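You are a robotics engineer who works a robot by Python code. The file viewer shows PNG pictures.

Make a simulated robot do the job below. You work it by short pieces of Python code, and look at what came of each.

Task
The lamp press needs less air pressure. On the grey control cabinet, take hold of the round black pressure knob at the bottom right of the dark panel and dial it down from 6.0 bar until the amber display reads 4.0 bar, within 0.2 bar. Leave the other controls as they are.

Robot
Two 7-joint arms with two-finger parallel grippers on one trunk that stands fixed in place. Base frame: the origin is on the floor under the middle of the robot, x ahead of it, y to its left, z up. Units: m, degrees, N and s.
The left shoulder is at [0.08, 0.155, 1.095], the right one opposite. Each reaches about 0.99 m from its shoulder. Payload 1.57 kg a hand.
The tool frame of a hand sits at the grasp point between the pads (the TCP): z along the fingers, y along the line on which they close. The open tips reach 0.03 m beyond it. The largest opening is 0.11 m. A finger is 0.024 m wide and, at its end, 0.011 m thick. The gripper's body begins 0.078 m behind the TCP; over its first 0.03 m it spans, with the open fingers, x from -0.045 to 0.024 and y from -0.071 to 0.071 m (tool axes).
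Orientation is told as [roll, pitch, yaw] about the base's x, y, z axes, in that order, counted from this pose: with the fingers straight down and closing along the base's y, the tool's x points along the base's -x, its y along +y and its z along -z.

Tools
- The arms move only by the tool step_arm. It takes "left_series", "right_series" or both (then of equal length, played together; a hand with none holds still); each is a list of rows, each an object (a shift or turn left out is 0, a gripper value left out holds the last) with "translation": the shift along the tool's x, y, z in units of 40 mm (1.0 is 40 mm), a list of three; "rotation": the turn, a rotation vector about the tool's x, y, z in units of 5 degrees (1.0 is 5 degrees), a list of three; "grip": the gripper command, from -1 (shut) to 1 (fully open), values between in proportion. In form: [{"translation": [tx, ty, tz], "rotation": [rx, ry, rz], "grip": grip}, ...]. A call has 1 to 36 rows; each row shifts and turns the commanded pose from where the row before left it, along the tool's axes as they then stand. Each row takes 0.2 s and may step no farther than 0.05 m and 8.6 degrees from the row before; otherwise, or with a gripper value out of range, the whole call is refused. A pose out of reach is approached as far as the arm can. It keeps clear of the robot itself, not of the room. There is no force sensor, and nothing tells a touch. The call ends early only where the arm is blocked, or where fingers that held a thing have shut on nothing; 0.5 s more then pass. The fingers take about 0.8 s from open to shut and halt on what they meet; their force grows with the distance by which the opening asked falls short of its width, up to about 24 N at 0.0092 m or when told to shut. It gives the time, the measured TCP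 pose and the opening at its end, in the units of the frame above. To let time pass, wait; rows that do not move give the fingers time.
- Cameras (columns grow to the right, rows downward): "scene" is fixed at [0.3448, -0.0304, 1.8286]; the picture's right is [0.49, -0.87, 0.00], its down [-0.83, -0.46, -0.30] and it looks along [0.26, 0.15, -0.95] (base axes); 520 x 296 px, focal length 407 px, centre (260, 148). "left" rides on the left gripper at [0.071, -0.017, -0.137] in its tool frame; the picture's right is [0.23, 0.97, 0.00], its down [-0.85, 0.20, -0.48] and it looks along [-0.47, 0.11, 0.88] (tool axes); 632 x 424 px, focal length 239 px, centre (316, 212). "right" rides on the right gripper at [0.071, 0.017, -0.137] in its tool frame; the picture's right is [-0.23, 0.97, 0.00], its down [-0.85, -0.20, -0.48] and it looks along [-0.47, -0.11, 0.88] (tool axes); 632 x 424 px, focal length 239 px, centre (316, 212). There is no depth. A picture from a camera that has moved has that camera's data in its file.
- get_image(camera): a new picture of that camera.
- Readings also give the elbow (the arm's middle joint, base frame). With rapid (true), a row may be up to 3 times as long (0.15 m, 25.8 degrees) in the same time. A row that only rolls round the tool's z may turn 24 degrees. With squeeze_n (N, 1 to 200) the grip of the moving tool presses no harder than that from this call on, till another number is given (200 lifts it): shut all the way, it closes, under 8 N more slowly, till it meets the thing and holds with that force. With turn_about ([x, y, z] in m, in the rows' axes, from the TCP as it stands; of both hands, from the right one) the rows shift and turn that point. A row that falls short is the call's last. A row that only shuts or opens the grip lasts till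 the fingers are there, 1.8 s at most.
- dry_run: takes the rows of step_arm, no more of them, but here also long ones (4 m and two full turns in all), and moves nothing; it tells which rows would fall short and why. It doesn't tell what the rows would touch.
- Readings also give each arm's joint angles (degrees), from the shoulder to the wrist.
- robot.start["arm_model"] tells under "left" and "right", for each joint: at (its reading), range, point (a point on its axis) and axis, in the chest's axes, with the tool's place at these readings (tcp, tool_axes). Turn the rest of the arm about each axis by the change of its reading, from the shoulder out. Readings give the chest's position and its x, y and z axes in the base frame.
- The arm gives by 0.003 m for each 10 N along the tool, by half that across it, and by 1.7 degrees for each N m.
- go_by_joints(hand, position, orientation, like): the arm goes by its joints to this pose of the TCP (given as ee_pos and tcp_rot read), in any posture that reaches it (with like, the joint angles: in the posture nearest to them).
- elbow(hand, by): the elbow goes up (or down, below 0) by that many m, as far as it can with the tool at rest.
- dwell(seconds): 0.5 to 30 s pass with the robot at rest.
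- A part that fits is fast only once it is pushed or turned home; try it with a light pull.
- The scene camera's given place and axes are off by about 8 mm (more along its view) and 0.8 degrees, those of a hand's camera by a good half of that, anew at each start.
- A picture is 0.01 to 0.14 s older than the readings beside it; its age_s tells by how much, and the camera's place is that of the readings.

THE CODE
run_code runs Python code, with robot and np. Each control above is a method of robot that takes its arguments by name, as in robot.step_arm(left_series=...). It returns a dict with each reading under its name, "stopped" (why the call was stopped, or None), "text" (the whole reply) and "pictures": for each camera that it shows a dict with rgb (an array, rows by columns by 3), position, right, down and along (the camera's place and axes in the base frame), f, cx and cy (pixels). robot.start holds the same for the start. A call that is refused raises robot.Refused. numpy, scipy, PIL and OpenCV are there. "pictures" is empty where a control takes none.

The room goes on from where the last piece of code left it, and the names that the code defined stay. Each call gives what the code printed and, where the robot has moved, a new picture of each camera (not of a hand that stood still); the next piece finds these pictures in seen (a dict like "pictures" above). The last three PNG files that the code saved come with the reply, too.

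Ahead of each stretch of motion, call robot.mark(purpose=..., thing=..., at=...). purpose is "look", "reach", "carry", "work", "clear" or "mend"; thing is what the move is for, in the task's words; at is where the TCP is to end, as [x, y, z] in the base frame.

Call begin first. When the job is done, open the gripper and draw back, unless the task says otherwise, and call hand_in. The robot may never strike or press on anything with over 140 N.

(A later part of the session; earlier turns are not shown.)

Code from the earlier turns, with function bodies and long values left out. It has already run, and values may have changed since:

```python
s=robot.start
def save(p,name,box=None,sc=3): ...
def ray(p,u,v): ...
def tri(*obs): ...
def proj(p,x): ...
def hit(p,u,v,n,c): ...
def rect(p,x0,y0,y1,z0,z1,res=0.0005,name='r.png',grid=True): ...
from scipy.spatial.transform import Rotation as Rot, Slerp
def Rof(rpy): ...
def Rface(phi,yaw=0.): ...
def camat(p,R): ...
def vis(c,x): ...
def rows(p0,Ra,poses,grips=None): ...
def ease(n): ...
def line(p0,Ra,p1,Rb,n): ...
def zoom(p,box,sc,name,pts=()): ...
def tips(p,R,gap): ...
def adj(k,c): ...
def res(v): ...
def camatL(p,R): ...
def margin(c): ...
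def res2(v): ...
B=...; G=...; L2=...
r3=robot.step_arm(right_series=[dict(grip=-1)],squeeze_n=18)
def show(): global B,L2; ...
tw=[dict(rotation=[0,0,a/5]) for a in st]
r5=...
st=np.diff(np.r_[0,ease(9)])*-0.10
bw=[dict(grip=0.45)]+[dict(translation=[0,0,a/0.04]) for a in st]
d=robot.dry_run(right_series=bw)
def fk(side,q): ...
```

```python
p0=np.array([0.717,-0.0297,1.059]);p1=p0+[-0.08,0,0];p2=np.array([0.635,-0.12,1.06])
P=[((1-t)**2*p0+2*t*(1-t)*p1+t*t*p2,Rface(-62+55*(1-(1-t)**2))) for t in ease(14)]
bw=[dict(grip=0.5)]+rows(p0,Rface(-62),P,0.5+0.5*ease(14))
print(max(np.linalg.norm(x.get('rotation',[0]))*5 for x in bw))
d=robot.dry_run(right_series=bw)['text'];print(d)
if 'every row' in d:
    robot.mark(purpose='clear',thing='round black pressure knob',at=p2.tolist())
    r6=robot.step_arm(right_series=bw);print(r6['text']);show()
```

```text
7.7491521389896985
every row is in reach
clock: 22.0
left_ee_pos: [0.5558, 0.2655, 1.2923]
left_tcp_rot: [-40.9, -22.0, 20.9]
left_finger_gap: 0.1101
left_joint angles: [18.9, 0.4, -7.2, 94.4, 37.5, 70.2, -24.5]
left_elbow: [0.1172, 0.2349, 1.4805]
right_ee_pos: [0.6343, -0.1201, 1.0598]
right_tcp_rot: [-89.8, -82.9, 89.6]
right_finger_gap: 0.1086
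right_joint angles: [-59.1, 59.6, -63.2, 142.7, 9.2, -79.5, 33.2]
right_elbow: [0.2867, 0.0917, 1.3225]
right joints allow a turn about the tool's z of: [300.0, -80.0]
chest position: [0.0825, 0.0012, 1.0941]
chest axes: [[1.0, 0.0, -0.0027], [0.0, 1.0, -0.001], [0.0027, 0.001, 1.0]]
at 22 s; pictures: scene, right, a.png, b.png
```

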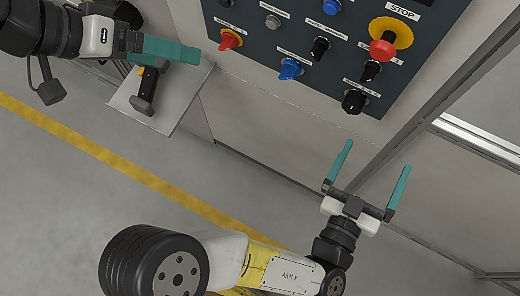

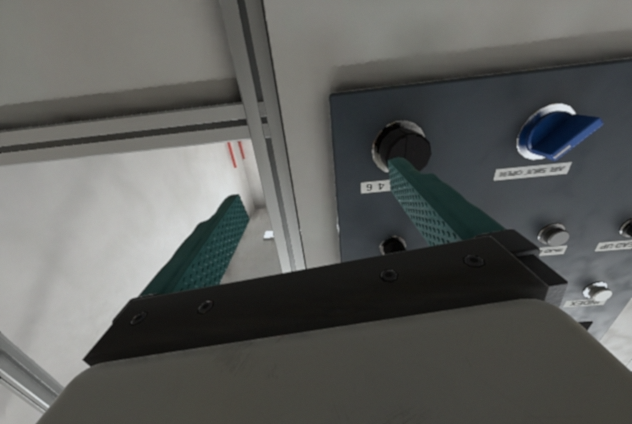

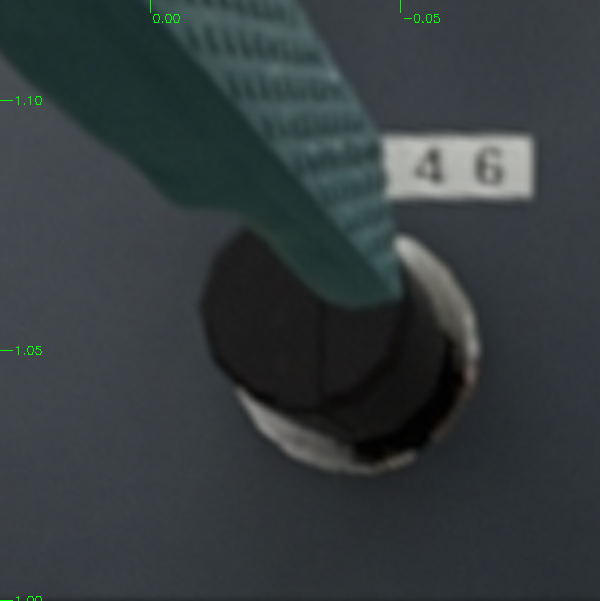

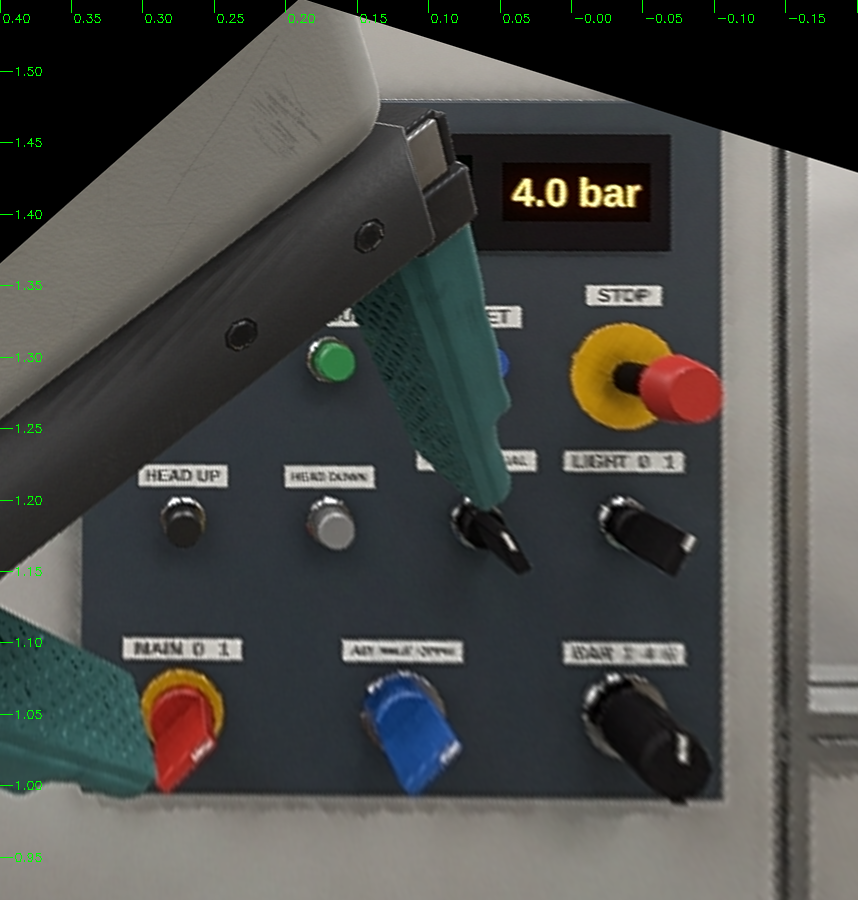

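Request:
hand_in()

```text
Handed in.
```

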